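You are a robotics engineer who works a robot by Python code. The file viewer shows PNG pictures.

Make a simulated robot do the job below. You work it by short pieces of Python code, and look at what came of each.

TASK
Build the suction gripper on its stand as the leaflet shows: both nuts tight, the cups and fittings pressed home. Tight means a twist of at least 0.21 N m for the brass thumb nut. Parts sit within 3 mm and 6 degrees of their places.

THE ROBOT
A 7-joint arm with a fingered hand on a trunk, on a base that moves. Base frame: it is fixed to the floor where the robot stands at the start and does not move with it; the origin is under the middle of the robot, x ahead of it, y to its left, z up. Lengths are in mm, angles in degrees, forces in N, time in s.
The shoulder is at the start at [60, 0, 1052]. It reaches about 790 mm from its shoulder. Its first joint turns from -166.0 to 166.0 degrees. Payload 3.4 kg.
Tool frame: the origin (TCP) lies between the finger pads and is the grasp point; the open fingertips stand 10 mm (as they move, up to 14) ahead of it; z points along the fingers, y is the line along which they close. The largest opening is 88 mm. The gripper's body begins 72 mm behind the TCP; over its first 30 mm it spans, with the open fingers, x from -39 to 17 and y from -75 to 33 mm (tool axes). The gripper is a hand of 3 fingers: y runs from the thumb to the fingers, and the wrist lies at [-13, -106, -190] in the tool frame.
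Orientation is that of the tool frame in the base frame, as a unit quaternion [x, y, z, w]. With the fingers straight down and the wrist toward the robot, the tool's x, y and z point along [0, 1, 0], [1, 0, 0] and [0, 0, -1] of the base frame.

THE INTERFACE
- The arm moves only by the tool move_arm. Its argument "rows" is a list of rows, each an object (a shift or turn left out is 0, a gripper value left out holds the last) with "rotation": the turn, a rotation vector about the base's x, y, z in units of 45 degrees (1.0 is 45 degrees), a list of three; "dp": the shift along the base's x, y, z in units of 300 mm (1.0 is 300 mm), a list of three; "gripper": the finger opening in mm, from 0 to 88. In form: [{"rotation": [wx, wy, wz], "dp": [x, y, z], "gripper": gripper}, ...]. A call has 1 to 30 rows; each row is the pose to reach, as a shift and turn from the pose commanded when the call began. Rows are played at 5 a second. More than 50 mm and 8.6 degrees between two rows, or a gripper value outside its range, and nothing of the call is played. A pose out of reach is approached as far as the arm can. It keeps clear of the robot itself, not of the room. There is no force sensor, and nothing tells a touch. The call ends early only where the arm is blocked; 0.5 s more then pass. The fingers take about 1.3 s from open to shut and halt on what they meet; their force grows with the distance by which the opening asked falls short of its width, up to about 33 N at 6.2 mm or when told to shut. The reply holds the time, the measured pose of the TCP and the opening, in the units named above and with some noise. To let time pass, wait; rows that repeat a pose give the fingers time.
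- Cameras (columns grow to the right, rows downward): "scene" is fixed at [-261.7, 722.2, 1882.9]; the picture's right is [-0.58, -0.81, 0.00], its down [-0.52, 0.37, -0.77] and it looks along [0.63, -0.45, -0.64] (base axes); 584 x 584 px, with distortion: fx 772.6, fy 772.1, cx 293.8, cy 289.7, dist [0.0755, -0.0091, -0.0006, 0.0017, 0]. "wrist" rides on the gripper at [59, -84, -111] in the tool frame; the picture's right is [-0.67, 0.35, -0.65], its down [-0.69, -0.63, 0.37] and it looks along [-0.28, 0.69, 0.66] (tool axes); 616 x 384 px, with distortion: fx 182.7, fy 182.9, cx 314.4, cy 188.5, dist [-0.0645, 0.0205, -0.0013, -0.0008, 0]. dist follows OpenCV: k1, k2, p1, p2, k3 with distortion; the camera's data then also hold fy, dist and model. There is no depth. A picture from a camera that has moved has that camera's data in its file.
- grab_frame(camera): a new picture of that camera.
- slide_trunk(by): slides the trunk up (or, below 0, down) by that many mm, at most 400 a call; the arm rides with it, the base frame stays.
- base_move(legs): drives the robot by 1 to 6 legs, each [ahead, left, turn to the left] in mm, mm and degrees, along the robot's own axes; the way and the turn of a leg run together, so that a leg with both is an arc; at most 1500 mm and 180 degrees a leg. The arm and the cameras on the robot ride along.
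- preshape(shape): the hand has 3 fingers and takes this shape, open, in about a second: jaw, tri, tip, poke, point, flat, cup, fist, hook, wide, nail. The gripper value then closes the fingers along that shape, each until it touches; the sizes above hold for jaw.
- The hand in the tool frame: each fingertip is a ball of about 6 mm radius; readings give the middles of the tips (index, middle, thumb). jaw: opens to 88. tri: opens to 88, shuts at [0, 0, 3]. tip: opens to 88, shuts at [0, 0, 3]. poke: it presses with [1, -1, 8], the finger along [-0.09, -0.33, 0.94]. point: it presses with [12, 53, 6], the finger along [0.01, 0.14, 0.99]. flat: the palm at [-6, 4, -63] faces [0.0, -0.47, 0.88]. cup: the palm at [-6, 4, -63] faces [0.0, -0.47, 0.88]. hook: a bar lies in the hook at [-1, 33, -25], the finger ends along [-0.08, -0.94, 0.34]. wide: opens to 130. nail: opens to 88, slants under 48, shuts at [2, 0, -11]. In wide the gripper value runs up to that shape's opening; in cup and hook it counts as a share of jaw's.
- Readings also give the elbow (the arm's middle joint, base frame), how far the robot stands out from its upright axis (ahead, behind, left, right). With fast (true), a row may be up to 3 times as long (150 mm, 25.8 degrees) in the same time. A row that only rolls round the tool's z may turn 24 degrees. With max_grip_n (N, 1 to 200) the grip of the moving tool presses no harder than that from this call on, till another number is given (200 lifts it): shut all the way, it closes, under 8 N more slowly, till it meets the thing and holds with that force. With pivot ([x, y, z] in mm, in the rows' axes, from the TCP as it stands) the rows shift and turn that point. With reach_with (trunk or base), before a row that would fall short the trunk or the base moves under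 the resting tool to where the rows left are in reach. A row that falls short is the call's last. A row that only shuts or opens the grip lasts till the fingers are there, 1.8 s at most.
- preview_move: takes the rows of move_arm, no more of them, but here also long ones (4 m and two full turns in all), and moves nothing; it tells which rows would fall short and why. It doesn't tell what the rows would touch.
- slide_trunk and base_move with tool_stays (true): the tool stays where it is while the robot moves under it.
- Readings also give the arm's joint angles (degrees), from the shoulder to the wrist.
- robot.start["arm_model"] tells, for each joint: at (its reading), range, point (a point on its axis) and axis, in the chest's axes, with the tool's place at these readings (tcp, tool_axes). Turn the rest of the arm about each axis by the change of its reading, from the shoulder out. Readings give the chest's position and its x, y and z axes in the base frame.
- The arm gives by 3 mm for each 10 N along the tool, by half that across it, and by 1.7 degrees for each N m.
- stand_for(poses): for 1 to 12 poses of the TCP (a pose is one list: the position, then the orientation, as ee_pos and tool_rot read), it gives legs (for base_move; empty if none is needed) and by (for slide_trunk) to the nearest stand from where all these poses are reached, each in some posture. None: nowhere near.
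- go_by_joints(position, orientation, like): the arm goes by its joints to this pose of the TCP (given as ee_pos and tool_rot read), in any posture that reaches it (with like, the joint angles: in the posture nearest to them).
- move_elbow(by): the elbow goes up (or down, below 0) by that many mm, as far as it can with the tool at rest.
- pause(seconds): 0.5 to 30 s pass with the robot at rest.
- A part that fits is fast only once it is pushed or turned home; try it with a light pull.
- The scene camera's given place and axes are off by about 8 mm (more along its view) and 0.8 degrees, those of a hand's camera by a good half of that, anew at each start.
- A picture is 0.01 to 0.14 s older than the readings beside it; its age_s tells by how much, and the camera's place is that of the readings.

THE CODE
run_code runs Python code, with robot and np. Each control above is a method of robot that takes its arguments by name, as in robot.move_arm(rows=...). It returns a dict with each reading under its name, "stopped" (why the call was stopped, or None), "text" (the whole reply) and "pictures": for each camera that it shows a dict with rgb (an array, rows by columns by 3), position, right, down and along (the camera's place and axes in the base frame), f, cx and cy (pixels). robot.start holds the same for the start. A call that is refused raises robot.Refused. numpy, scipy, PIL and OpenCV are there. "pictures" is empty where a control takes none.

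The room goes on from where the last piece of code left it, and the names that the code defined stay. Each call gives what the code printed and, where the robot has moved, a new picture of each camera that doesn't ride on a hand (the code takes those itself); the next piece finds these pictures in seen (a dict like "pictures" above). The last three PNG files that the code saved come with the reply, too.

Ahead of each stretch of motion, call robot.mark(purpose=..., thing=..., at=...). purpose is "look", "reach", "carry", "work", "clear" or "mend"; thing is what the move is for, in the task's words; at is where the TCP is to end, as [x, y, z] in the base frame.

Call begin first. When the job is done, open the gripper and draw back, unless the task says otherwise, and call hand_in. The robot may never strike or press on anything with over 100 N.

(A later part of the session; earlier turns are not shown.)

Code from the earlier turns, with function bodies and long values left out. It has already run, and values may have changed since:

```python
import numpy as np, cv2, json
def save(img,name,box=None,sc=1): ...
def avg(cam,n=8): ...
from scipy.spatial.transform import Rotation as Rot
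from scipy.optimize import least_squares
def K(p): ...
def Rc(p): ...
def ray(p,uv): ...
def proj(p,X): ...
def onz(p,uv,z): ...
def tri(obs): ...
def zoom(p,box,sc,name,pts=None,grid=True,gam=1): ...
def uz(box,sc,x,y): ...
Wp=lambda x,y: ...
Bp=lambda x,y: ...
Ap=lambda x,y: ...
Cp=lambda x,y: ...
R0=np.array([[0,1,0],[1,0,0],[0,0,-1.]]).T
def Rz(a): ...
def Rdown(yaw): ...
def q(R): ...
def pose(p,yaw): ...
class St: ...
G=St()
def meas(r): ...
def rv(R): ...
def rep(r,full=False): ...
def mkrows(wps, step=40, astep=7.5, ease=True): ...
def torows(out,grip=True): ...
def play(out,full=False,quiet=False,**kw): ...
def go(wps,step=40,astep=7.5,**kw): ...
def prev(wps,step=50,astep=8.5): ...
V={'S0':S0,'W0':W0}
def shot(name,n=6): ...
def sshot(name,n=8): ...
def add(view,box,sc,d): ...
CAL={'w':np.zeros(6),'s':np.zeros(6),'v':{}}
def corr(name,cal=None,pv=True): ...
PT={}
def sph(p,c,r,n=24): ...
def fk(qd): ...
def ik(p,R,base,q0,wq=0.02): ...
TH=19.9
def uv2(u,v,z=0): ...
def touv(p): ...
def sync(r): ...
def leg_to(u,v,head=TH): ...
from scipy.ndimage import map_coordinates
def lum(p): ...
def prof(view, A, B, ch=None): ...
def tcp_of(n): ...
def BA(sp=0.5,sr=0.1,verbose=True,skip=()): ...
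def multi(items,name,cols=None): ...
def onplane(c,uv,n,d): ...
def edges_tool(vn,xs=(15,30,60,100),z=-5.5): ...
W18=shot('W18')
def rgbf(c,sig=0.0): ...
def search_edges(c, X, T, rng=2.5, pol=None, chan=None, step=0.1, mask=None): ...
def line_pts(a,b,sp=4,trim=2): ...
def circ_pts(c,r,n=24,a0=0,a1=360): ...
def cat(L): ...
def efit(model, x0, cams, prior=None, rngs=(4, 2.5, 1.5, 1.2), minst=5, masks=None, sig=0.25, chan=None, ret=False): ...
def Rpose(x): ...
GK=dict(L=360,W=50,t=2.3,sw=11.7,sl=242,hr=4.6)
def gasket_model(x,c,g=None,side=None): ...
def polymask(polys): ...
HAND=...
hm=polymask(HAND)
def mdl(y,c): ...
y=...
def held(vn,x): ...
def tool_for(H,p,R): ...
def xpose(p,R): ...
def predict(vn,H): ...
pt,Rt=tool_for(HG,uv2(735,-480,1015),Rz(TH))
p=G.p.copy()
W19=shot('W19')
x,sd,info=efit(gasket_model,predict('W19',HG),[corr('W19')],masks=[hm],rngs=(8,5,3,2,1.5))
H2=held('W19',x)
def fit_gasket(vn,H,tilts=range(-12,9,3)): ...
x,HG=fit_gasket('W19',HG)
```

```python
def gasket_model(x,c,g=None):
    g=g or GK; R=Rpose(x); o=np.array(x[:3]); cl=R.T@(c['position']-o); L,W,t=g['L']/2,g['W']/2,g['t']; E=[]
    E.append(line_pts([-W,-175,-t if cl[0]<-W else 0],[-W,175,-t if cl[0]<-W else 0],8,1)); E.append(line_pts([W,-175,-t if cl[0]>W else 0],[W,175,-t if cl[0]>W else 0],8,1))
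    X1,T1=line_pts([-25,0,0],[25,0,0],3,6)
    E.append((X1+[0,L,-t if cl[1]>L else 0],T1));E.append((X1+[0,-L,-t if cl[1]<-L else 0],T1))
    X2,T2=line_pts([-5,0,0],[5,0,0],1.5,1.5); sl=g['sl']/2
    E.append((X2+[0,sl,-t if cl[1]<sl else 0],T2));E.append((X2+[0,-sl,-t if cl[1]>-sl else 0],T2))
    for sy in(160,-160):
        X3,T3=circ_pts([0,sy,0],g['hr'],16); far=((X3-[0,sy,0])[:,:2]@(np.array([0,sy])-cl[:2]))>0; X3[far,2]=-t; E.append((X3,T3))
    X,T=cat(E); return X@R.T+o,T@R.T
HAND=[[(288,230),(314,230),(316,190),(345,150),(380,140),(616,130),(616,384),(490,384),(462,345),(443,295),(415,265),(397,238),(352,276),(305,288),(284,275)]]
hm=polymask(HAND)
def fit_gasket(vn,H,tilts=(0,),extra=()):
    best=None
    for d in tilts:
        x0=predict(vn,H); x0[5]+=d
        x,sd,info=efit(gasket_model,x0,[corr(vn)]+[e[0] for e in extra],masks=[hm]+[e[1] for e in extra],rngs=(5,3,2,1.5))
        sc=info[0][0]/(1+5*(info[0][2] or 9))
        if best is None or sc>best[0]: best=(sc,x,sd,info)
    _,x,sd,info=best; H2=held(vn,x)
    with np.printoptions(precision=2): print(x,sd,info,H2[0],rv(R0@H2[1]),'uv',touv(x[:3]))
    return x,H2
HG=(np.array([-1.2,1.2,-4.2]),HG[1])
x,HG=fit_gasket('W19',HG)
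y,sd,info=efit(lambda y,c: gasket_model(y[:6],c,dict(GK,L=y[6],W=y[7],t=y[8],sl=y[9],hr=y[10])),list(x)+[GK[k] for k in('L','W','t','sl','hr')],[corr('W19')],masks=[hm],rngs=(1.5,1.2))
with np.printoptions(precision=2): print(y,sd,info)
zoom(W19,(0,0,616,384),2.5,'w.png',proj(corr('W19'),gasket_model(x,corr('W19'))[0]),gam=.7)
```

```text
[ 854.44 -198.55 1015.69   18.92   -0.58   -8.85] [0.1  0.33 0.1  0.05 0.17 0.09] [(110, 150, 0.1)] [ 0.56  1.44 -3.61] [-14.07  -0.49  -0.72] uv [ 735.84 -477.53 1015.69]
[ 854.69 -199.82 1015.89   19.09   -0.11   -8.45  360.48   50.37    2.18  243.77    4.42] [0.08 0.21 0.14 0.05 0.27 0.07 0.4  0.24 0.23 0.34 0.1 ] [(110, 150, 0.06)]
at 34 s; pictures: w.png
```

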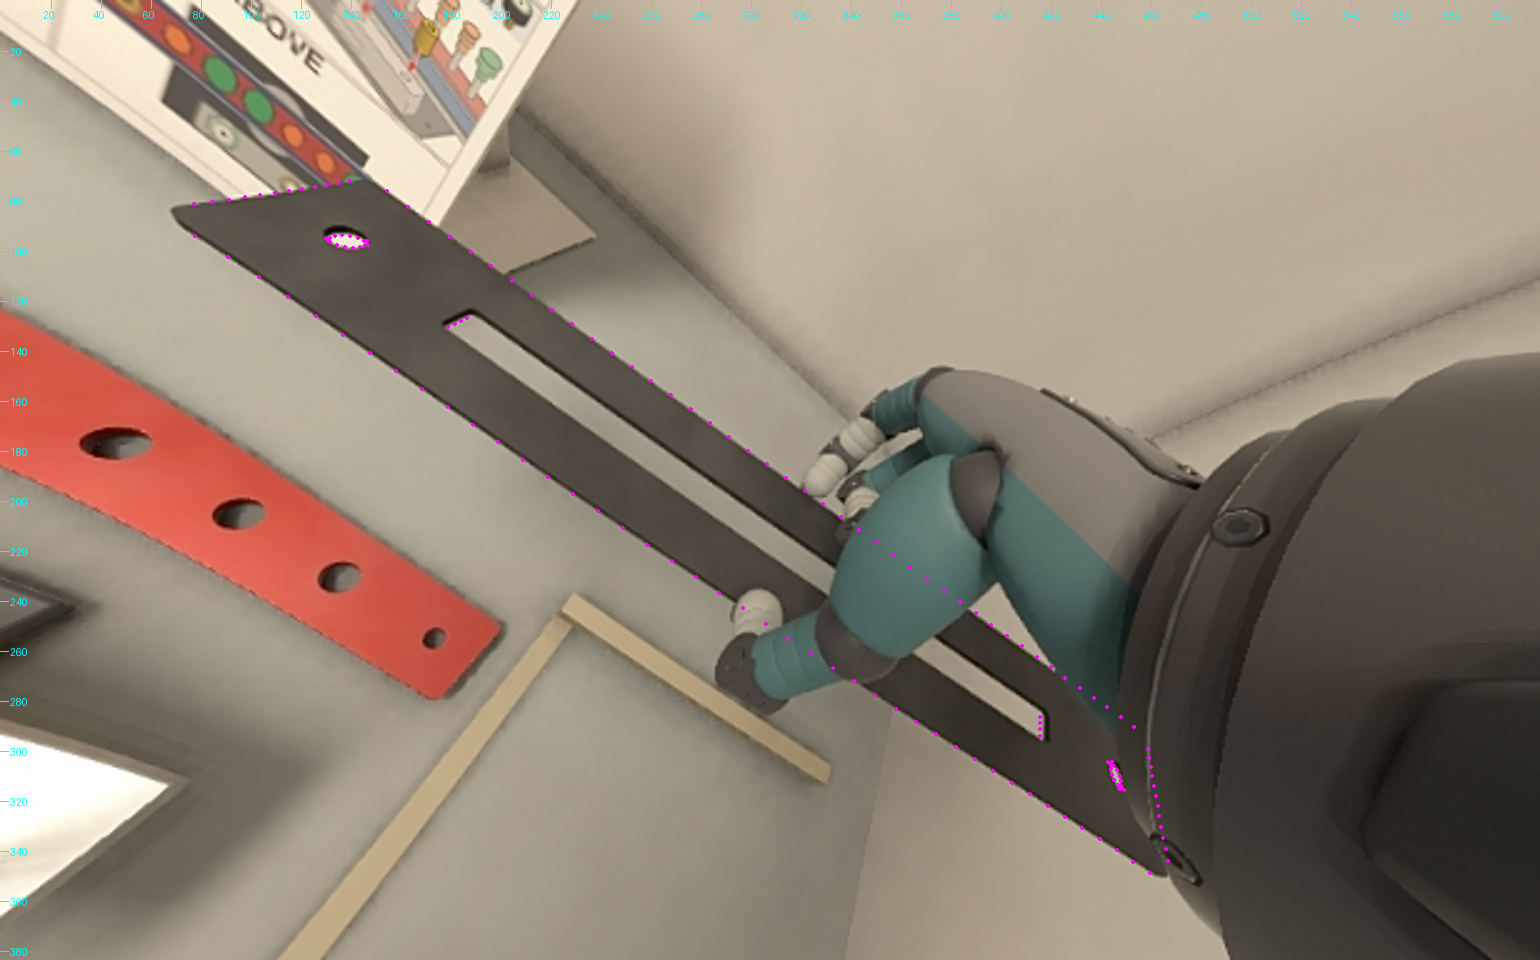

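```python
GK.update(L=360,W=50.2,t=2.1,sl=243.8,hr=4.45)
for ub,vb in((85,-45),):
    b=uv2(ub,vb); base=(b[0],b[1],TH,1113)
    for nm,p_,yw in(('stem',uv2(732,217,915),TH+15),('stem0',uv2(732,217,915),TH),('nut',uv2(437,81,885),TH),('blue',uv2(442,-204,862),21),('red',uv2(685,-247,855),19.5),('studR',uv2(590,-365,950),TH+40),('studR',uv2(590,-365,950),TH-90),('gauge',uv2(525,-160,925),TH+70),('stand',uv2(590,-205,1000),TH)):
        print(nm,*ik(p_,Rdown(yw),base,np.array([0,30,0,90,0,40,0.])))
robot.mark(purpose='carry',thing='black gasket',at=uv2(595,-174,1012).tolist())
L=leg_to(85,-45); print(L)
r=robot.base_move(legs=[L]); sync(r); print(r['text'])
W20=shot('W20'); S20=sshot('S20')
x,HG=fit_gasket('W20',HG,tilts=(-6,-3,0,3))
zoom(W20,(0,0,616,384),2.5,'w.png',proj(corr('W20'),gasket_model(x,corr('W20'))[0]),gam=.7)
```

```text
stem [-27.2  60.2  -5.   56.5  -5.3  27.1  15.1] 0.0005734817771253419
stem0 [-35.2  62.8 -15.9  53.3  -8.3  32.8  37.6] 0.0007978692898040823
nut [  48.7   65.4   78.   147.  -122.9   72.   109.4] 8.225146307976733
blue [  -1.2   31.3  -42.8  139.9  114.4   43.7 -140.9] 0.0037833366382011976
red [ 42.9  58.2  24.8  78.2  -3.1  14.2 -32.1] 0.0009805733500724682
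studR [ 57.8  60.8  23.6  52.   17.8  67.7 -92.9] 0.0010297687961937573
studR [ -2.8  51.6 -44.3  80.3  -0.6  40.9  67. ] 0.0007305418530491035
gauge [  61.9   39.9   37.5  101.5   16.8   53.1 -111.1] 0.0012921370531924752
stand [ 40.5  18.1  15.3 109.7  31.4  22.2 -53.4] 0.002016660996218764
[-142.39772250675355, 303.16548599468325, 0.3999999999999986]
t: 36.4
ee_pos: [613.5, 39.0, 1011.6]
tool_rot: [0.572, 0.819, 0.026, -0.038]
width: 42.3
shape: nail
fingertips: [[1.5, 27.5, -9.4], [-7.3, -2.0, -48.6], [0.2, -29.1, -9.6]]
joint angles: [-13.2, 20.9, -43.3, 109.9, 62.8, 36.8, -69.1]
elbow: [262.4, 50.0, 1344.8]
trunk travel left (down, up): [-586.0, 4.0]
robot x, y, heading: [94.2, -17.7, 20.0]
stands out: [565.0, 277.0, 270.0, 279.0]
chest position: [95.6, -14.2, 1113.2]
chest axes: [[0.9391, 0.3436, 0.0003], [-0.3436, 0.9391, -0.0006], [-0.0005, 0.0004, 1.0]]
[ 617.72   39.77 1015.05   20.35    0.52   -7.88] [0.06 0.16 0.08 0.03 0.12 0.05] [(109, 150, 0.1)] [-0.81  1.91 -4.05] [-13.15   0.45   0.24] uv [ 594.37 -172.86 1015.05]
at 36 s; pictures: scene, w.png
```

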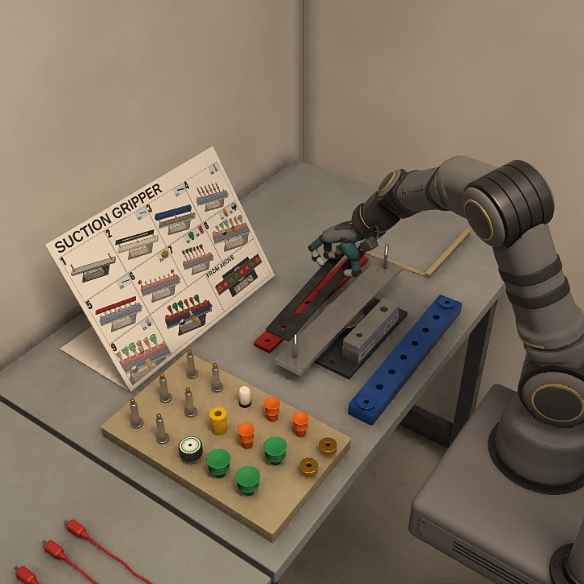

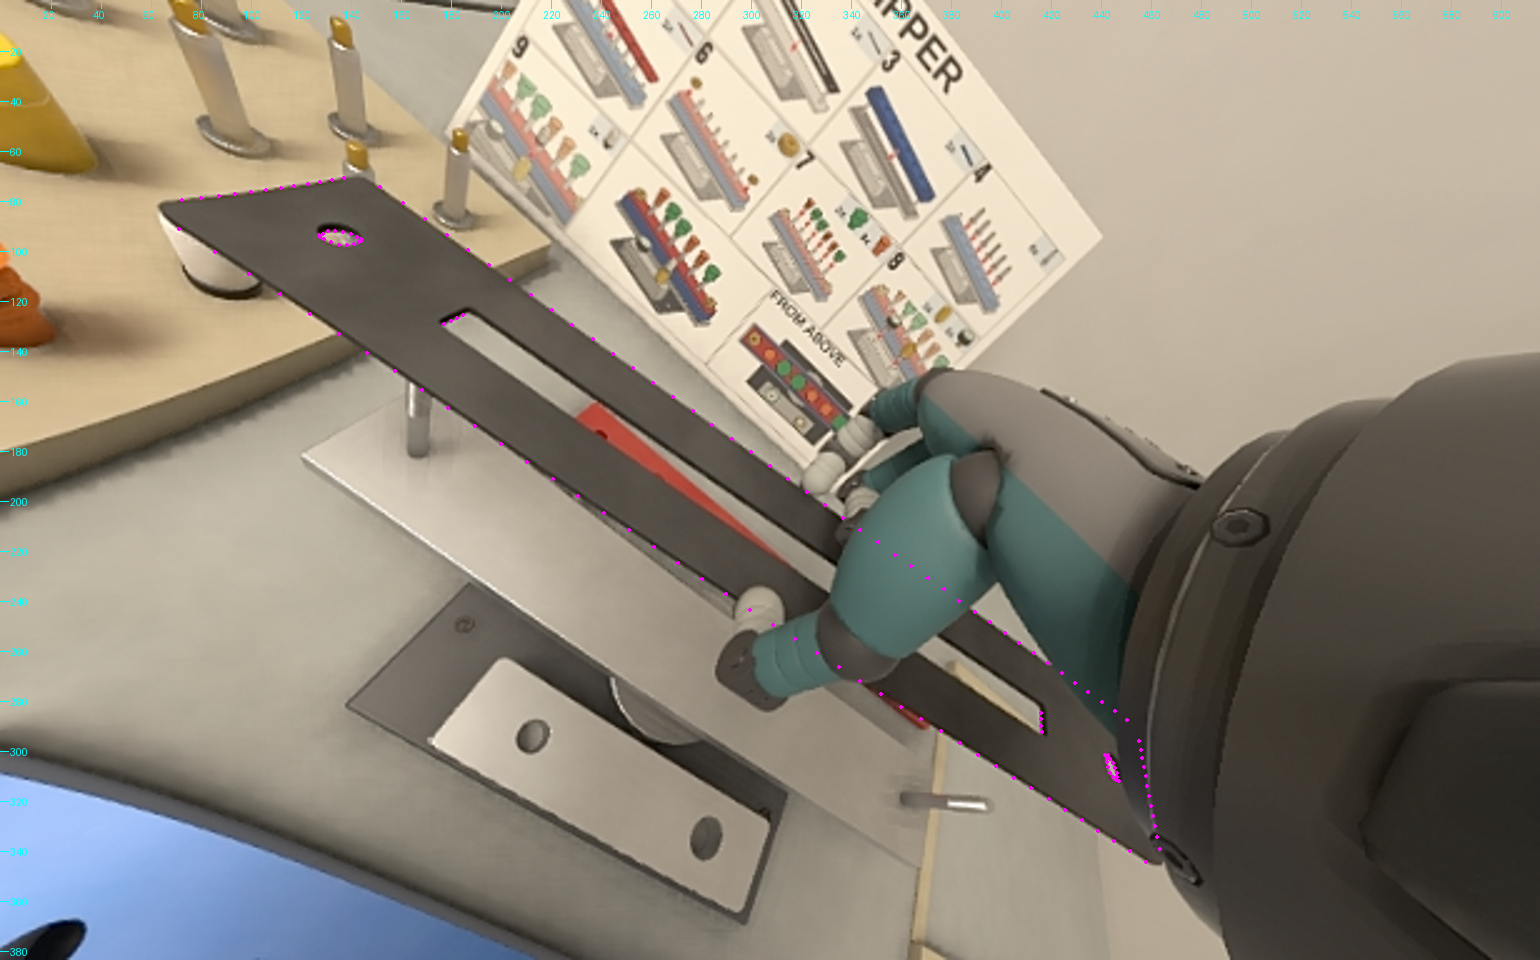

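```python
c=corr('W20')
pts=proj(c,[PT[k] for k in 'pG pE stLb stRb stRt scrL s3 s5 s6 plFL plFR leafTR trBR'.split()])
zoom(W20,(110,140,250,320),8,'w.png',pts,gam=.8); zoom(W20,(260,280,410,380),10,'a.png',pts,gam=.8); zoom(W20,(60,0,240,120),8,'b.png',pts,gam=.8)
```

```text
at 36 s; pictures: w.png, a.png, b.png
```

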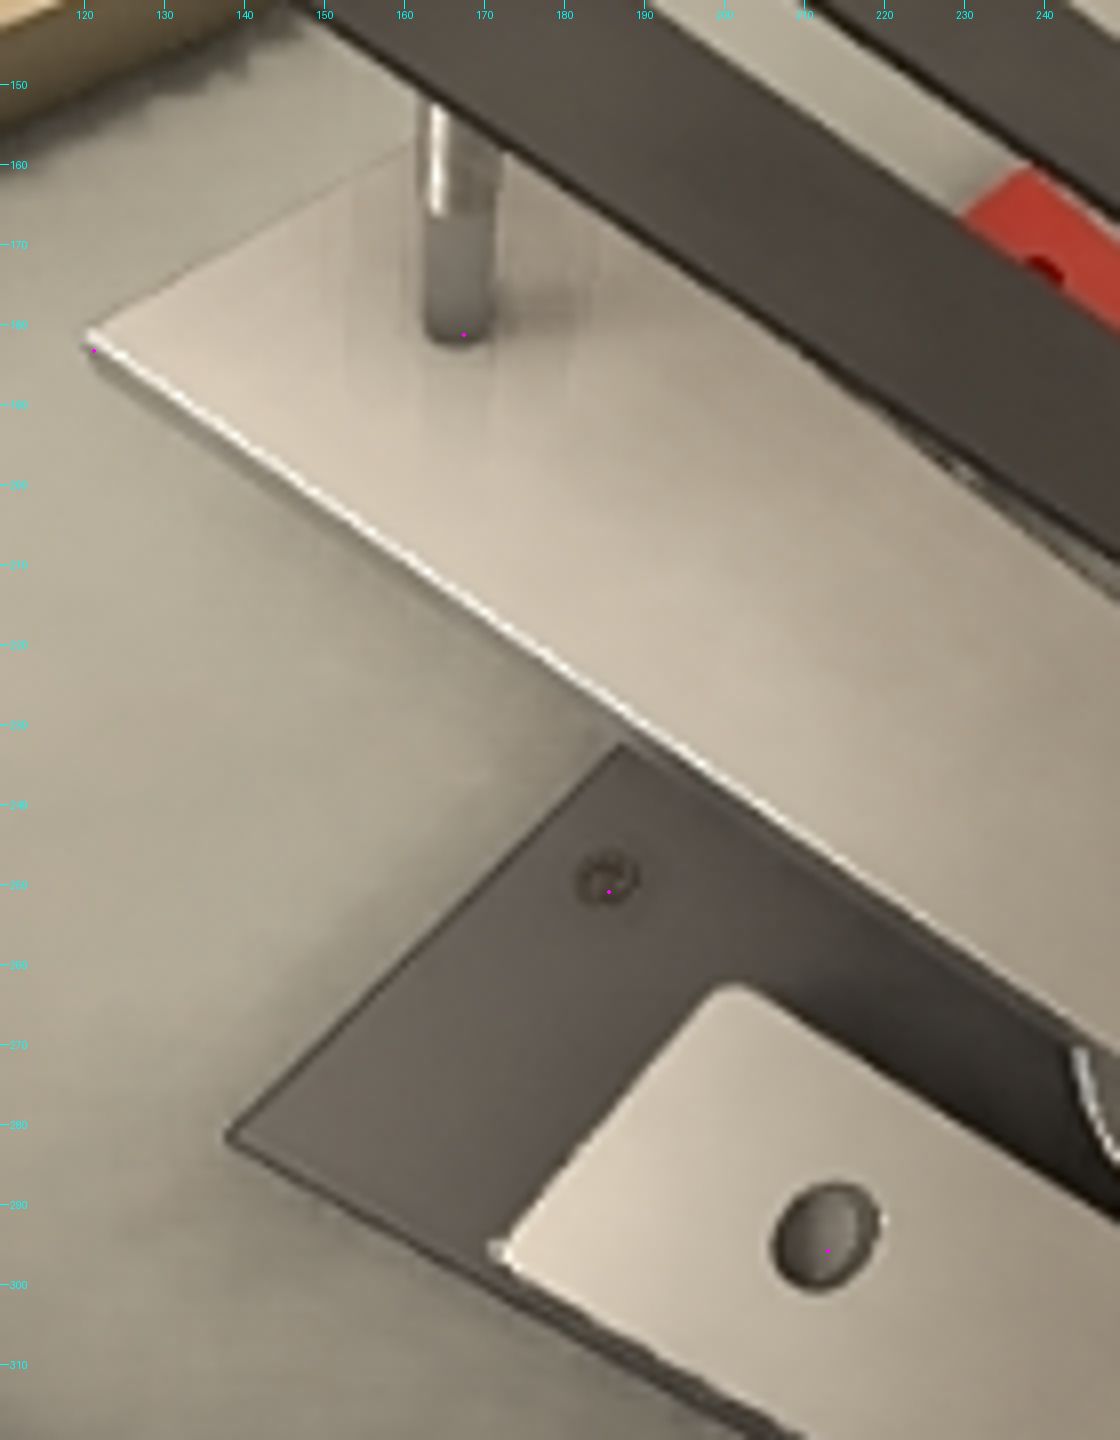

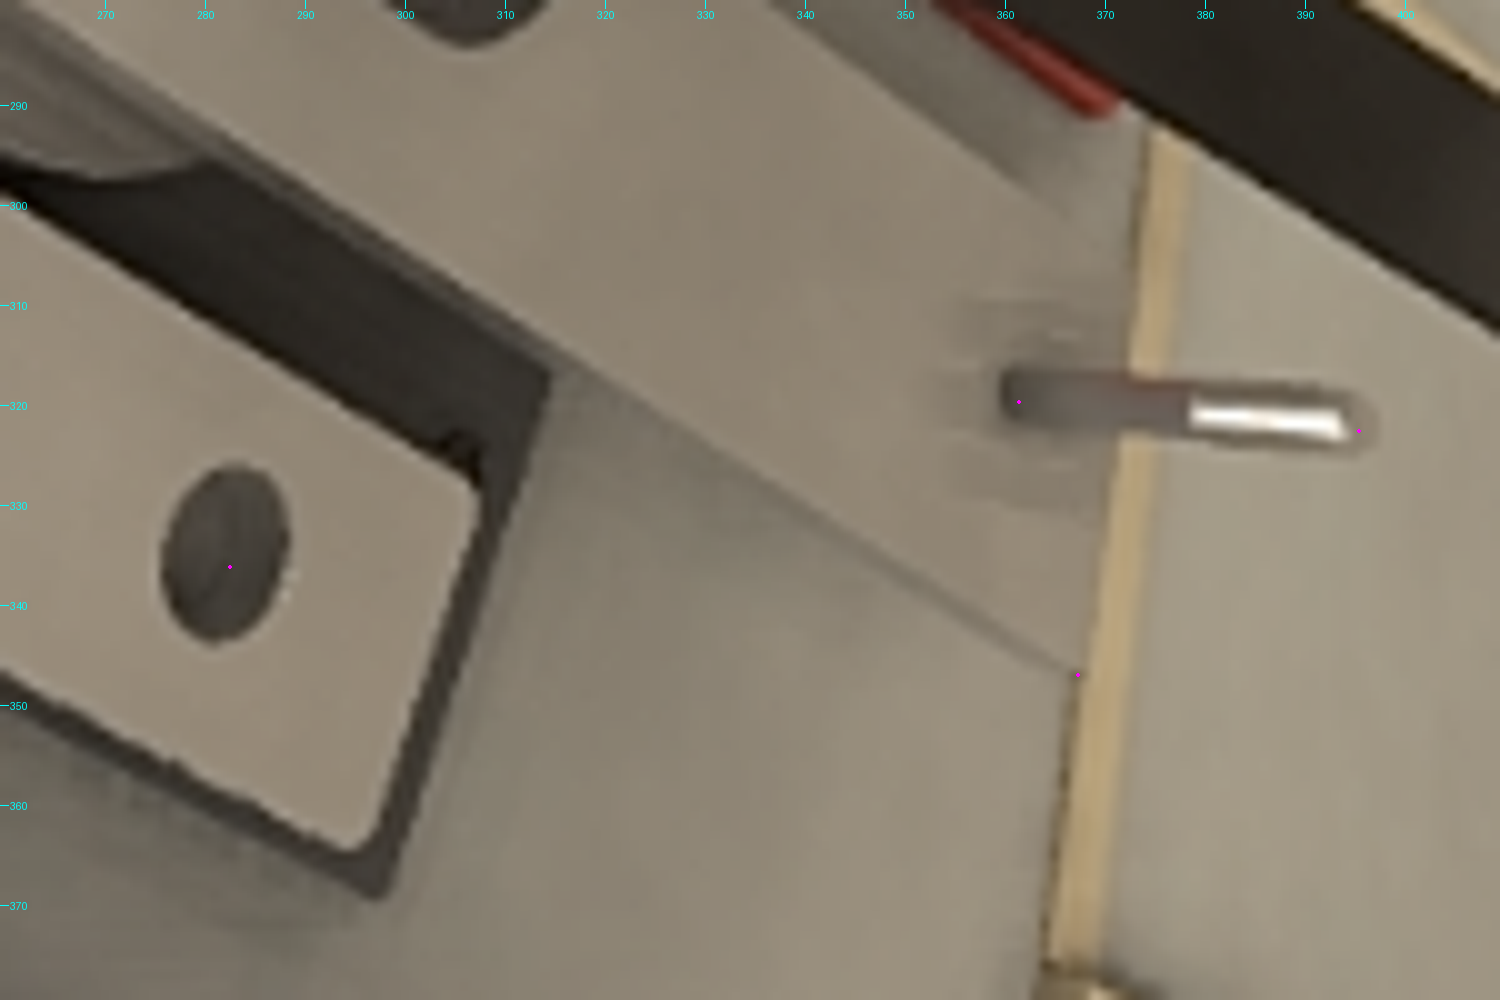

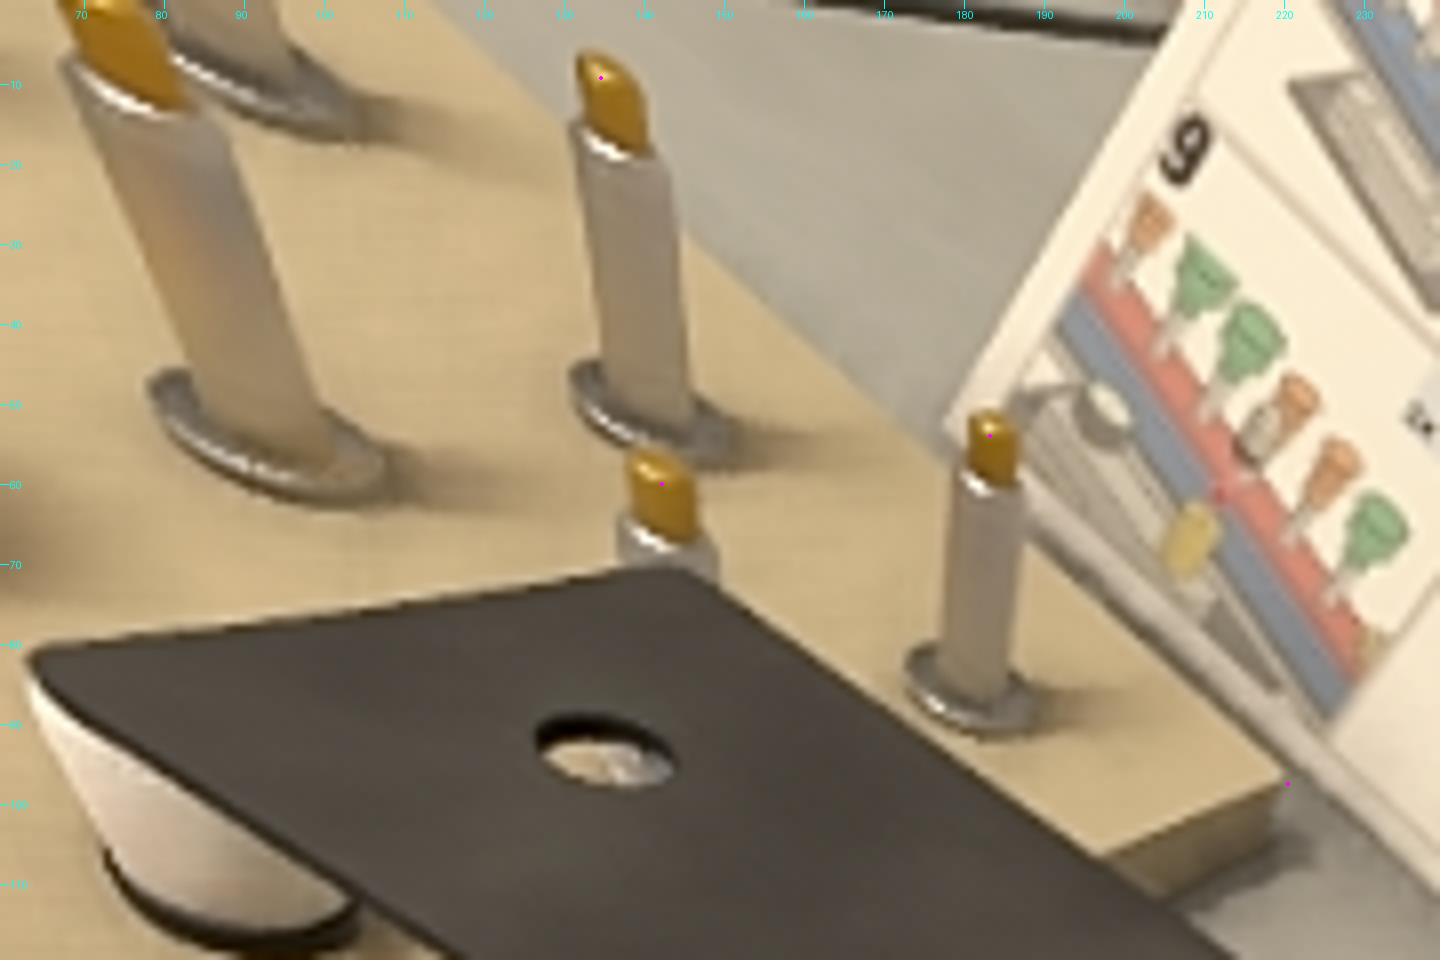

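```python
add('W20',(110,140),8,dict(pG=(826,1237),scrL=(608,879),stLb=(458,322),plFL=(90,335)))
add('W20',(260,280),10,dict(pE=(226,554),stRb=(1018,393),stRt=(1354,421)))
add('W20',(60,0),8,dict(s3=(600,69),s5=(991,426),s6=(658,470),trBR=(1282,781)))
add('W20',(0,0),2.5,dict(leafTR=(1103,236)))
add('W19',(0,0),2.5,dict(r4=(116,443),r5=(238,513),r6=(339,577),r7=(433,638)))
BA(sp=.9,sr=.1,verbose='stLb stLt stRb stRt pG pE'.split())
def camx(c,y):
    o=dict(c); R=Rot.from_rotvec(np.radians(y[3:6])).as_matrix()@Rc(c); o['position']=c['position']+y[:3]; o['right'],o['down'],o['along']=R.T; return o
def gfit(model,x0,cams,prior=None,rngs=(2.5,1.5,1.2),minst=4,masks=None,sig=0.25):
    # model(x,j)->cam,X,T
    x=np.array(x0,float)
    for rng in rngs:
        D=[]
        for j in range(len(cams)):
            c,X,T=model(x,j)[:3]; M,N,st,ok=search_edges(c,X,T,rng,mask=masks[j] if masks else None); ok&=st>minst; ok&=((X-c['position'])@c['along']>20)
            cc=(X-c['position'])@Rc(c); ok&=(np.hypot(cc[:,0],cc[:,1])/np.abs(cc[:,2])<2.1)
            m=model(x,j)
            if len(m)>3: ok&=m[3]
            D.append((M,N,ok,np.clip(st/15,.3,1)))
        def res(y,j):
            M,N,ok,w_=D[j]; c,X=model(y,j)[:2]; return ((proj(c,X[ok])-M[ok])*N[ok]).sum(1) if ok.any() else np.zeros(0)
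        def f(y):
            r=[np.arcsinh(res(y,j)*D[j][3][D[j][2]]/sig/1.0)*1.0 for j in range(len(cams))]
            if prior is not None: r.append(prior(y))
            return np.concatenate(r)
        o=least_squares(f,x,x_scale='jac',max_nfev=25); x=o.x
    try: sd=np.sqrt(np.diag(np.linalg.inv(o.jac.T@o.jac)))
    except Exception: sd=x*0+99
    info=[(int(D[j][2].sum()),round(float(np.median(np.abs(res(x,j)))),2) if D[j][2].any() else None) for j in range(len(cams))]
    gfit.ok=[d[2] for d in D]
    return x,sd,info
def cyl_sil(cl,cx,cy,r,z0,z1,n=8):
    d=np.array([cx,cy])-cl[:2]; D=np.linalg.norm(d); d/=D; a=r/D; E=[]
    for sg in(1,-1):
        q_=np.array([cx,cy])+r*(-a*d+sg*np.sqrt(1-a*a)*np.array([-d[1],d[0]]))
        z=np.linspace(z0,z1,n); E.append((np.stack([np.full(n,q_[0]),np.full(n,q_[1]),z],1),np.tile([0,0,1.],(n,1))))
    return cat(E)
def arc_near(cl,cx,cy,r,z,n=7,half=65,far=False):
    a=np.degrees(np.arctan2(cl[1]-cy,cl[0]-cx))+(180 if far else 0); return circ_pts([cx,cy,z],r,n,a-half,a+half)
def seg(a,b,n):
    a=np.array(a,float);b=np.array(b,float);d=(b-a)/np.linalg.norm(b-a); return a+np.linspace(0,1,n)[:,None]*(b-a),np.tile(d,(n,1))
SK=['x','y','z','yaw','sr','sh','px','py','pz','rG','rE','bx0','bx1','by','Bx','By','Bzt','Bzb','Px','Pt','sd']
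SP=dict(x=625,y=7.5,z=901,yaw=20.1,sr=3.9,sh=58,px=-64.3,py=45,pz=0.3,rG=6.6,rE=8.2,bx0=-84,bx1=-44,by=70,Bx=-87,By=108,Bzt=-44,Bzb=-51,Px=-27,Pt=10,sd=160)
def stand_edges(P_,c,parts=('stud','port','block','base','plate'),z0=3):
    R=Rz(P_['yaw']);o=np.array([P_['x'],P_['y'],P_['z']]);cl=R.T@(c['position']-o);E=[]
    if 'stud' in parts:
        for sy in(1,-1):
            E.append(cyl_sil(cl,0,sy*P_['sd'],P_['sr'],z0,54,12))
    if 'sbase' in parts or ('stud' in parts and z0<4):
        for sy in(1,-1): E.append(arc_near(cl,0,sy*P_['sd'],P_['sr'],0,5,50))
    if 'port' in parts:
        E.append(circ_pts([P_['px'],P_['py'],P_['pz']],P_['rG'],20));E.append(circ_pts([P_['px'],-P_['py'],P_['pz']],P_['rE'],20))
    if 'block' in parts:
        E.append(seg([P_['bx1'],-62,P_['pz']],[P_['bx1'],62,P_['pz']],20))
        if cl[1]<70: E.append(seg([-78,P_['by'],P_['pz']],[-50,P_['by'],P_['pz']],8))
        if cl[1]>-70: E.append(seg([-78,-P_['by'],P_['pz']],[-50,-P_['by'],P_['pz']],8))
    if 'base' in parts:
        z=P_['Bzb'] if cl[0]<-87 else P_['Bzt']; E.append(seg([P_['Bx'],78,z],[P_['Bx'],102,z],5));E.append(seg([P_['Bx'],-78,z],[P_['Bx'],-102,z],5))
        z=P_['Bzb'] if cl[1]>108 else P_['Bzt']; E.append(seg([-82,P_['By'],z],[-25,P_['By'],z],12))
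        z=P_['Bzb'] if cl[1]<-108 else P_['Bzt']; E.append(seg([-82,-P_['By'],z],[-25,-P_['By'],z],12))
    if 'plate' in parts:
        E.append(seg([P_['Px'],-55,-P_['Pt']],[P_['Px'],80,-P_['Pt']],20))
    X,T=cat(E); return X@R.T+o,T@R.T
Si=lambda X: Rz(SP['yaw']).T@(np.array(X)-[SP['x'],SP['y'],SP['z']])
c=corr('W20')
for nm,uv,z in(('blockRL',uz((110,140),8,730,975),901.3),('blockFL',uz((110,140),8,495,1255),901.3),('blockRR',uz((260,280),10,485,487),901.3),('blockFR',uz((260,280),10,362,862),901.3),('baseFL',uz((110,140),8,222,1137),857),('baseFR',uz((260,280),10,385,902),857),('plFL',uz((110,140),8,85,335),901)): print(nm,Si(onz(c,uv,z)))
multi([(V[n],bx,sc_,proj(corr(n),stand_edges(SP,corr(n))[0]),.8) for n,bx,sc_ in (('W20',(110,140,410,380),3),('W2',(160,130,340,280),5),('W3',(0,80,280,240),3.2),('S3',(270,235,410,385),5))],'w.png',2)
```

```text
w [ 1.28  1.29 -0.02 -0.24 -0.07  0.31] [0.38 0.54 0.89 0.13 0.1  0.15]
s [-3.36  6.89  6.02  0.46 -1.01 -0.26] [2.92 2.51 2.2  0.1  0.12 0.17]
tips [[-0.0, -0.1], [0.6, 0.5], [-0.5, -0.3]]
S3 None rms 0.19 [('stLt', [-0.1, -1.1])]
W0 [-0.14  0.33  0.31  0.04 -0.01 -0.02] rms 0.26 []
W1 [ 0.21 -0.82 -0.77  0.    0.01 -0.01] rms 0.17 []
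W19 [-0.54 -0.32 -0.33 -0.03  0.03  0.  ] rms 0.02 []
W2 [-0.35  0.96  1.1   0.05  0.06 -0.01] rms 0.16 []
W20 [-0.36 -1.01 -0.12 -0.03  0.    0.02] rms 0.14 []
W3 [ 0.47  0.74 -0.17 -0.01 -0.04 -0.02] rms 0.16 []
W4 [ 0.62 -0.15 -0.    0.   -0.07  0.01] rms 0.08 []
W5 [ 0.08  0.21  0.18 -0.   -0.01  0.03] rms 0.02 []
pG [548.7  28.1 901.3] [0.8 0.8 1.1]
pE [579.6 -56.3 901.6] [0.8 0.8 1.1]
stLb [570.1 158.4 901.5] [1.  0.9 1.5]
stLt [568.9 158.3 958.7] [1.3 0.9 1.8]
stRb [ 679.6 -142.3  902.1] [1.4 1.2 1.8]
stRt [ 679.5 -142.2  959.6] [1.3 1.2 1.5]
blockRL [-46.3  75.2   0.3]
blockFL [-81.9  75.2   0.3]
blockRR [-46.  -74.4   0.3]
blockFR [-82.6 -74.5   0.3]
baseFL [-84.8 110.1 -44. ]
baseFR [ -84.9 -109.9  -44. ]
plFL [-27.8 184.3   0. ]
at 36 s; pictures: w.png
```

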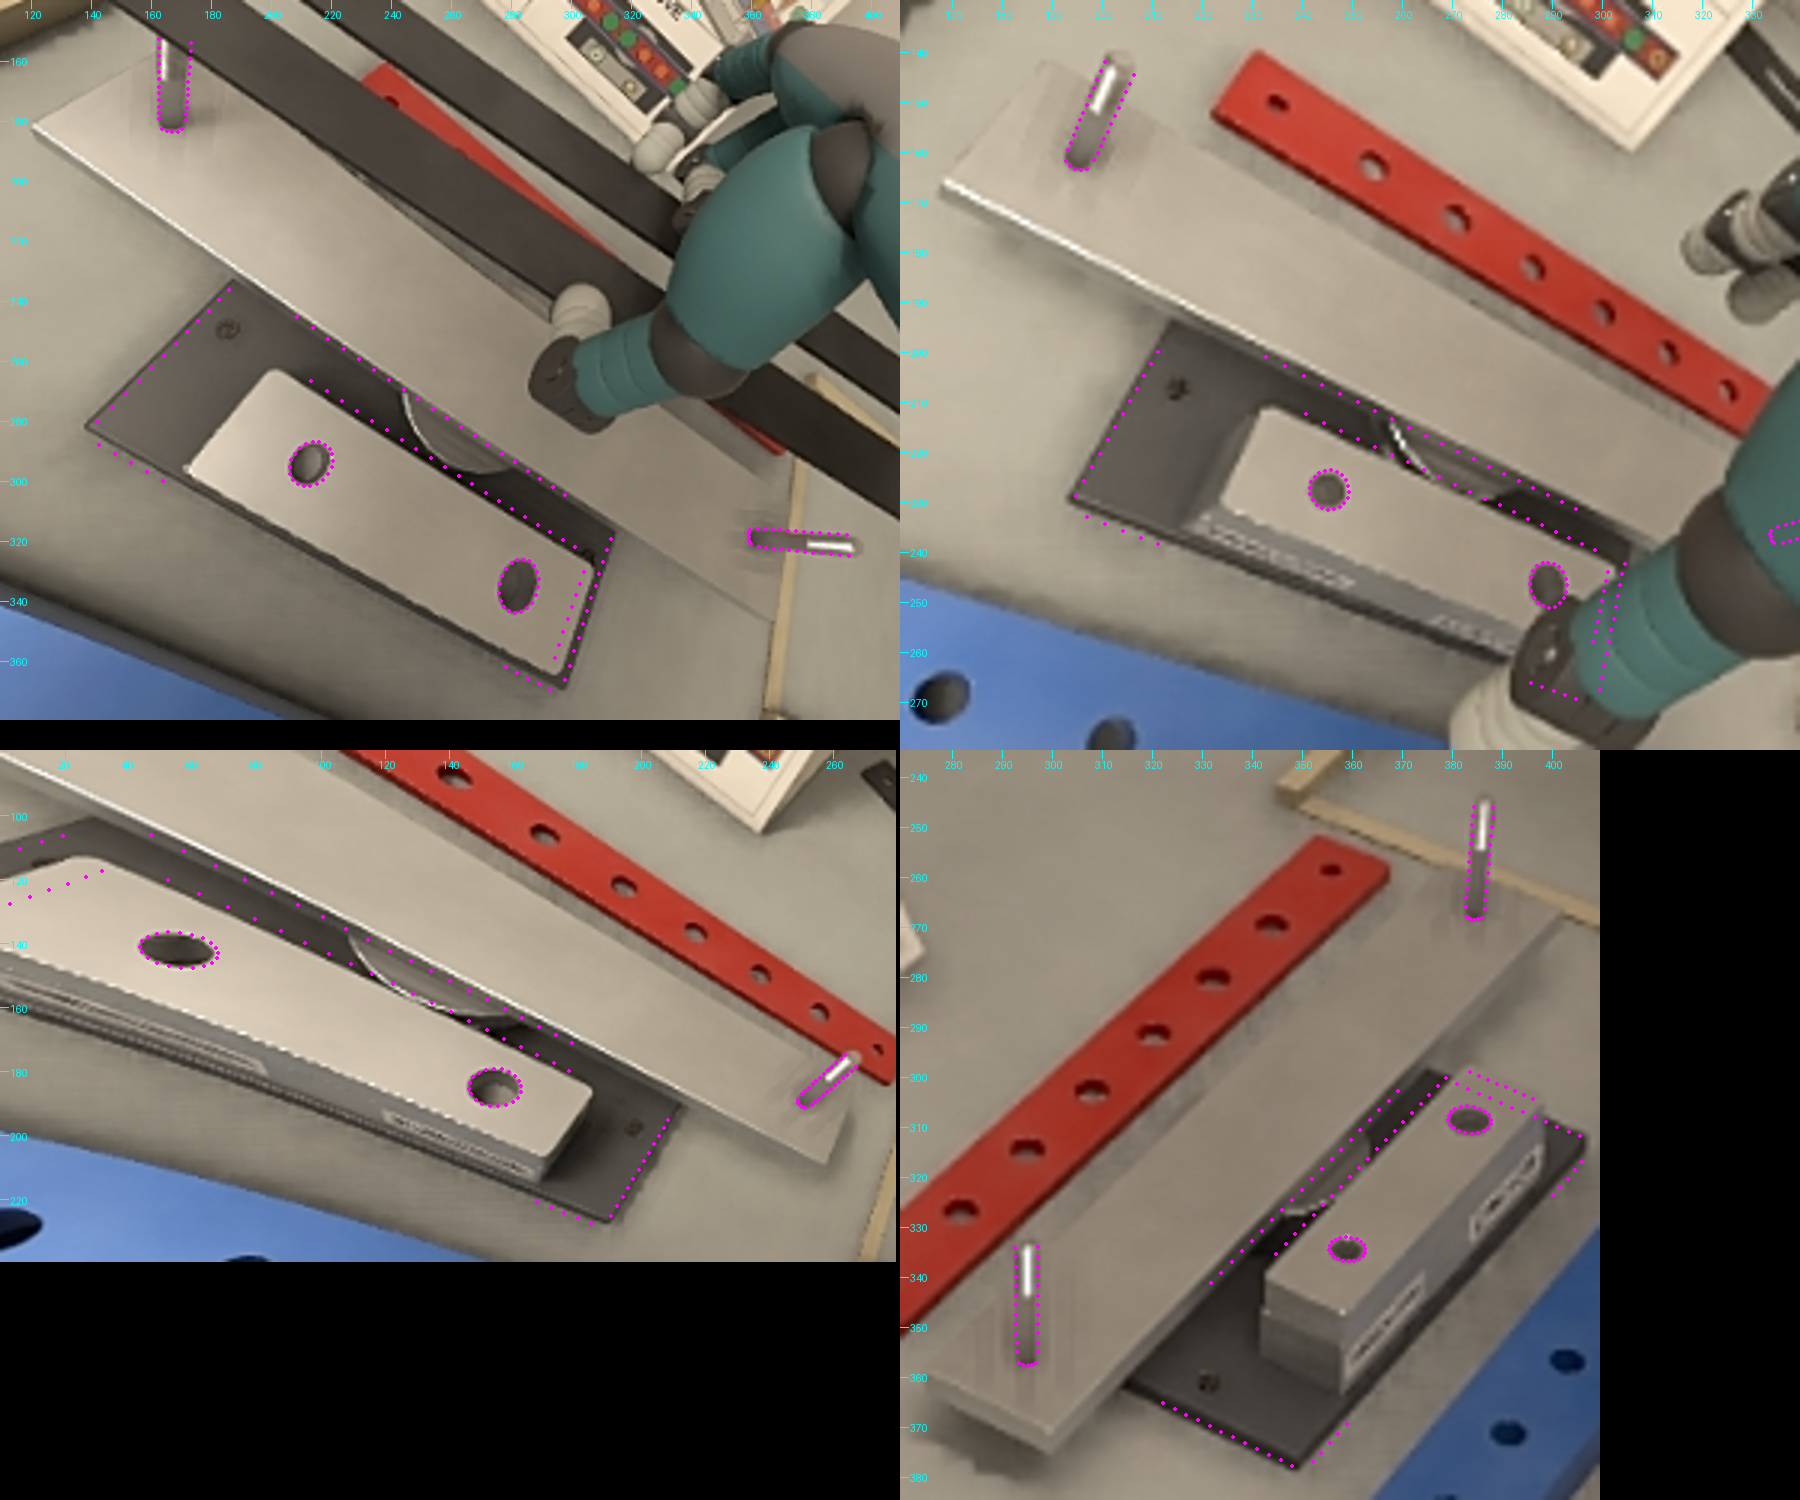

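```python
SP.update(bx1=-46.2,by=74.8,Bx=-85,By=110,Px=-28,rG=6.3,rE=8)
JAW=[[(266,270),(290,245),(322,225),(335,200),(315,190),(313,170),(345,150),(380,140),(616,130),(616,384),(490,384),(462,345),(443,295),(415,265),(397,238),(352,262),(310,283),(275,292)]]
def gk_poly(vn,x):
    R=Rpose(x); X=cat([seg([-27,-183,0],[-27,183,0],12),seg([27,183,0],[27,-183,0],12)])[0]; return proj(corr(vn),X@R.T+x[:3])
x20=predict('W20',HG)
vs=['W1','W2','W3','W20','S3']; ms=[polymask(JAW),polymask(JAW),polymask(JAW),polymask(HAND+[gk_poly('W20',x20)]),None]
keys=['x','y','z','yaw','sr','px','py','pz','rG','rE','bx1','by','Bx','By','Bzt','Bzb','Px','Pt','sd']
cams=[corr(v) for v in vs]
def mdl(y,j):
    P_=dict(SP,**dict(zip(keys,y))); c=camx(cams[j],y[len(keys)+6*j:len(keys)+6*j+6]); return (c,)+stand_edges(P_,c)
y0=np.array([SP[k] for k in keys]+[0]*6*len(vs),float); sg=np.array([3,3,3,1]+[2]*(len(keys)-5)+[.2]+[.35,.35,.35,.04,.04,.04]*len(vs))
y,sd,info=gfit(mdl,y0,cams,prior=lambda y:(y-y0)/sg,masks=ms,rngs=(2,1.2))
print({k:(round(a,2),round(b,2)) for k,a,b in zip(keys,y.tolist(),sd.tolist())},info)
with np.printoptions(precision=2): print(y[len(keys):].reshape(-1,6))
SP.update(dict(zip(keys,y.tolist())))
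```

```text
{'x': (624.83, 0.25), 'y': (7.7, 0.22), 'z': (901.01, 0.32), 'yaw': (20.04, 0.03), 'sr': (3.66, 0.04), 'px': (-64.36, 0.09), 'py': (45.09, 0.06), 'pz': (-0.12, 0.2), 'rG': (6.1, 0.04), 'rE': (7.99, 0.05), 'bx1': (-46.16, 0.09), 'by': (75.1, 0.12), 'Bx': (-85.18, 0.11), 'By': (110.12, 0.13), 'Bzt': (-43.51, 0.27), 'Bzb': (-50.6, 0.27), 'Px': (-27.97, 0.2), 'Pt': (11.77, 0.49), 'sd': (160.21, 0.12)} [(101, 0.18), (110, 0.1), (120, 0.1), (168, 0.1), (159, 0.1)]
[[-0.08  0.08 -0.09  0.02  0.01 -0.01]
 [-0.04  0.27  0.29  0.   -0.01  0.02]
 [ 0.08 -0.09 -0.    0.01  0.01 -0.02]
 [ 0.03 -0.1  -0.11  0.02  0.   -0.01]
 [ 0.01 -0.15 -0.09 -0.   -0.   -0.  ]]
at 36 s; pictures: none, as the robot has not moved
```

```python
def Sw(p): return Rz(SP['yaw'])@np.array(p,float)+[SP['x'],SP['y'],SP['z']]
Si=lambda X: (np.array(X)-[SP['x'],SP['y'],SP['z']])@Rz(SP['yaw'])
def locate(vn,polys,parts=('stud','port','block','base','plate'),extra=None,z0=3,show=True):
    c0=corr(vn,pv=False)
    def mdl(y,j):
        c=camx(c0,y); E=[stand_edges(SP,c,parts,z0)]
        if extra: E.append(extra(c))
        return (c,)+cat(E)
    y0=np.array(locate.last)*[1,1,1,0,0,0]*0.5
    y,sd,info=gfit(mdl,y0,[c0],prior=lambda y:y/np.array([1.2,1.2,1.2,.1,.1,.1]),masks=[polymask(polys)],rngs=(3,2,1.2))
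    CAL['v'][vn]=y; locate.last=y
    if show:
        with np.printoptions(precision=2): print('loc',vn,y,sd[:3],info)
    return y
locate.last=np.zeros(6)
def servo(xnow,pdes,Rdes):
    dR=Rdes@Rpose(xnow).T; return np.array(pdes)+dR@(G.p-np.array(xnow[:3])),dR@G.R
def Rst(tilt=0,roll=0,yaw=0): return Rpose([0,0,0,SP['yaw']+yaw,roll,tilt])
def holes(x,z=-1,d=160): 
    R=Rpose(x); return np.array([Si(x[:3]+R@[0,d,z]),Si(x[:3]+R@[0,-d,z])])
locate('W20',HAND+[gk_poly('W20',x20)])
x,HG=fit_gasket('W20',HG)
Rd=Rst(-2.5); pd=Sw([0,160,58+7])-Rd@[0,160,-1]
pt,Rt=servo(x,pd,Rd); print(pt,rv(Rt@G.R.T))
robot.mark(purpose='carry',thing='black gasket',at=Sw([0,0,0]).tolist())
r=go([(pt+[0,0,14],Rt,0),(pt,Rt,0),(pt,Rt,0)],step=[12,7,5],astep=2.5,full=True)
def look_gasket(vn,n=6):
    global HG
    shot(vn,n); x,H=fit_gasket(vn,HG,tilts=(0,)); locate(vn,HAND+[gk_poly(vn,x)]); x,HG=fit_gasket(vn,H)
    with np.printoptions(precision=2): print('holes',holes(x),'tcp-cmd',tcp_of(vn)[0]-G.p)
    c=corr(vn); zoom(c,(0,0,616,384),2.5,'w.png',np.vstack([proj(c,gasket_model(x,c)[0]),proj(c,stand_edges(SP,c)[0][gfit.ok[0]])]),gam=.7)
    return x
x=look_gasket('W21')
```

```text
loc W20 [-0.33 -1.31 -0.17  0.04  0.    0.01] [0.23 0.25 0.14] [(168, 0.1)]
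[ 617.3    38.6  1015.     20.38    0.48   -7.85] [0.06 0.16 0.08 0.03 0.12 0.05] [(109, 150, 0.09)] [-0.73  1.84 -4.17] [-13.16   0.43   0.26] uv [ 593.58 -173.82 1015.  ]
[620.9   8.6 970.7] [ 5.2  1.4 -0.4]
t 38.0 pos [620.2   8.9 970.5] err [-0.7  0.3 -0.2] rerr [0.07, 0.13, 0.09] w 42.3 stop None
  J [-0.8, 29.5, -38.0, 107.5, 75.6, 43.7, -81.7] elb [298.2, 38.9, 1325.9] base [94.3, -17.8, 20.0] chest [96.1, -14.6, 1113.2] tips [[1.5, 27.5, -9.4], [-7.3, -2.0, -48.6], [0.2, -29.1, -9.6]]
[619.79  15.52 975.87  19.82   1.61  -5.44] [0.21 0.45 0.17 0.08 0.19 0.14] [(67, 150, 0.07)] [ 5.57  0.28 -4.78] [-16.07   2.09  -0.08] uv [ 588.06 -196.37  975.87]
loc W21 [ 0.47 -1.88  0.36 -0.05  0.08 -0.01] [0.2  0.18 0.09] [(154, 0.1)]
[619.74  12.55 977.22  19.67   2.3   -5.6 ] [0.19 0.43 0.12 0.08 0.18 0.14] [(70, 150, 0.09)] [ 5.01 -0.37 -6.03] [-16.21   2.68  -0.25] uv [ 587.   -199.14  977.22]
holes [[  -2.76  165.44   59.6 ]
 [  -3.57 -153.03   90.82]] tcp-cmd [ 0.53  0.49 -0.36]
at 38 s; pictures: scene, w.png
```

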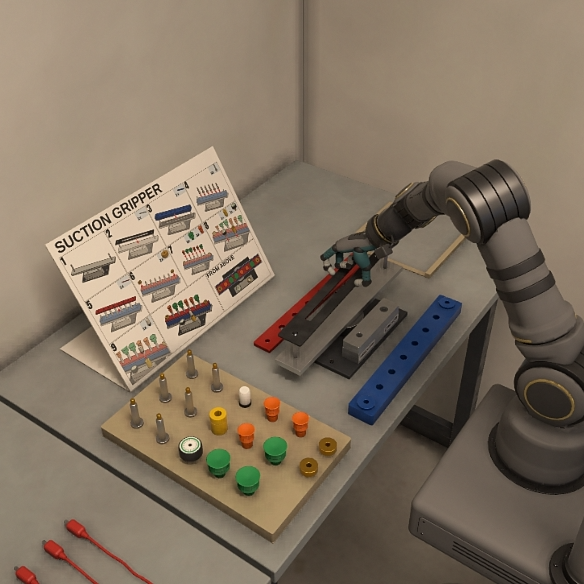

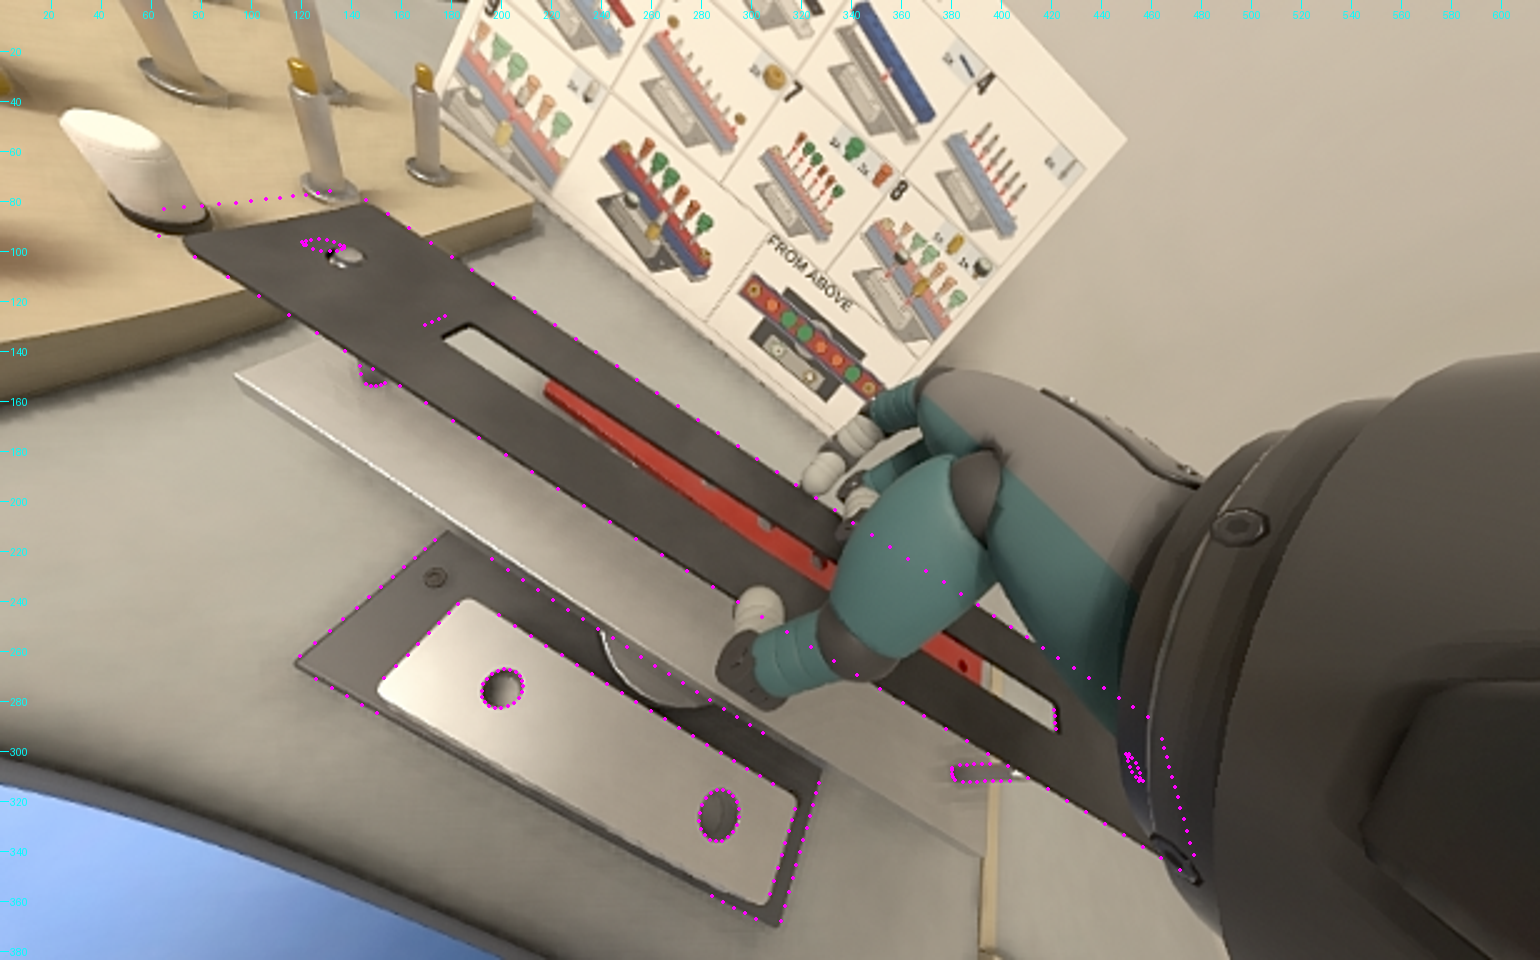

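```python
HG=(np.array([-0.8,1.8,-4.2]),R0.T@Rot.from_rotvec(np.radians([-16.5,0.4,0.2])).as_matrix())
x,HG=fit_gasket('W21',HG,tilts=(-1,0,1))
with np.printoptions(precision=2): print(holes(x))
c=corr('W21'); st=np.vstack([proj(c,circ_pts(Sw([0,160,58]),3.7,12)[0])])
multi([(c,(105,75,175,125),12,None,.7),(c,(105,75,175,125),12,np.vstack([proj(c,gasket_model(x,c)[0]),st]),.7),(c,(400,270,480,350),10,np.vstack([proj(c,gasket_model(x,c)[0]),proj(c,circ_pts(Sw([0,-160,58]),3.7,12)[0])]),.6),(seen['scene'],(270,310,320,365),14,None,.7)],'w.png',2)
```

```text
[623.62   8.48 974.2   20.01   0.11  -5.39] [0.09 0.18 0.08 0.04 0.13 0.06] [(85, 150, 0.01)] [-0.61  1.88 -4.  ] [-16.     0.5    0.18] uv [ 589.27 -204.29  974.2 ]
[[  -0.81  160.35   57.18]
 [  -0.93 -158.24   87.22]]
at 38 s; pictures: w.png
```

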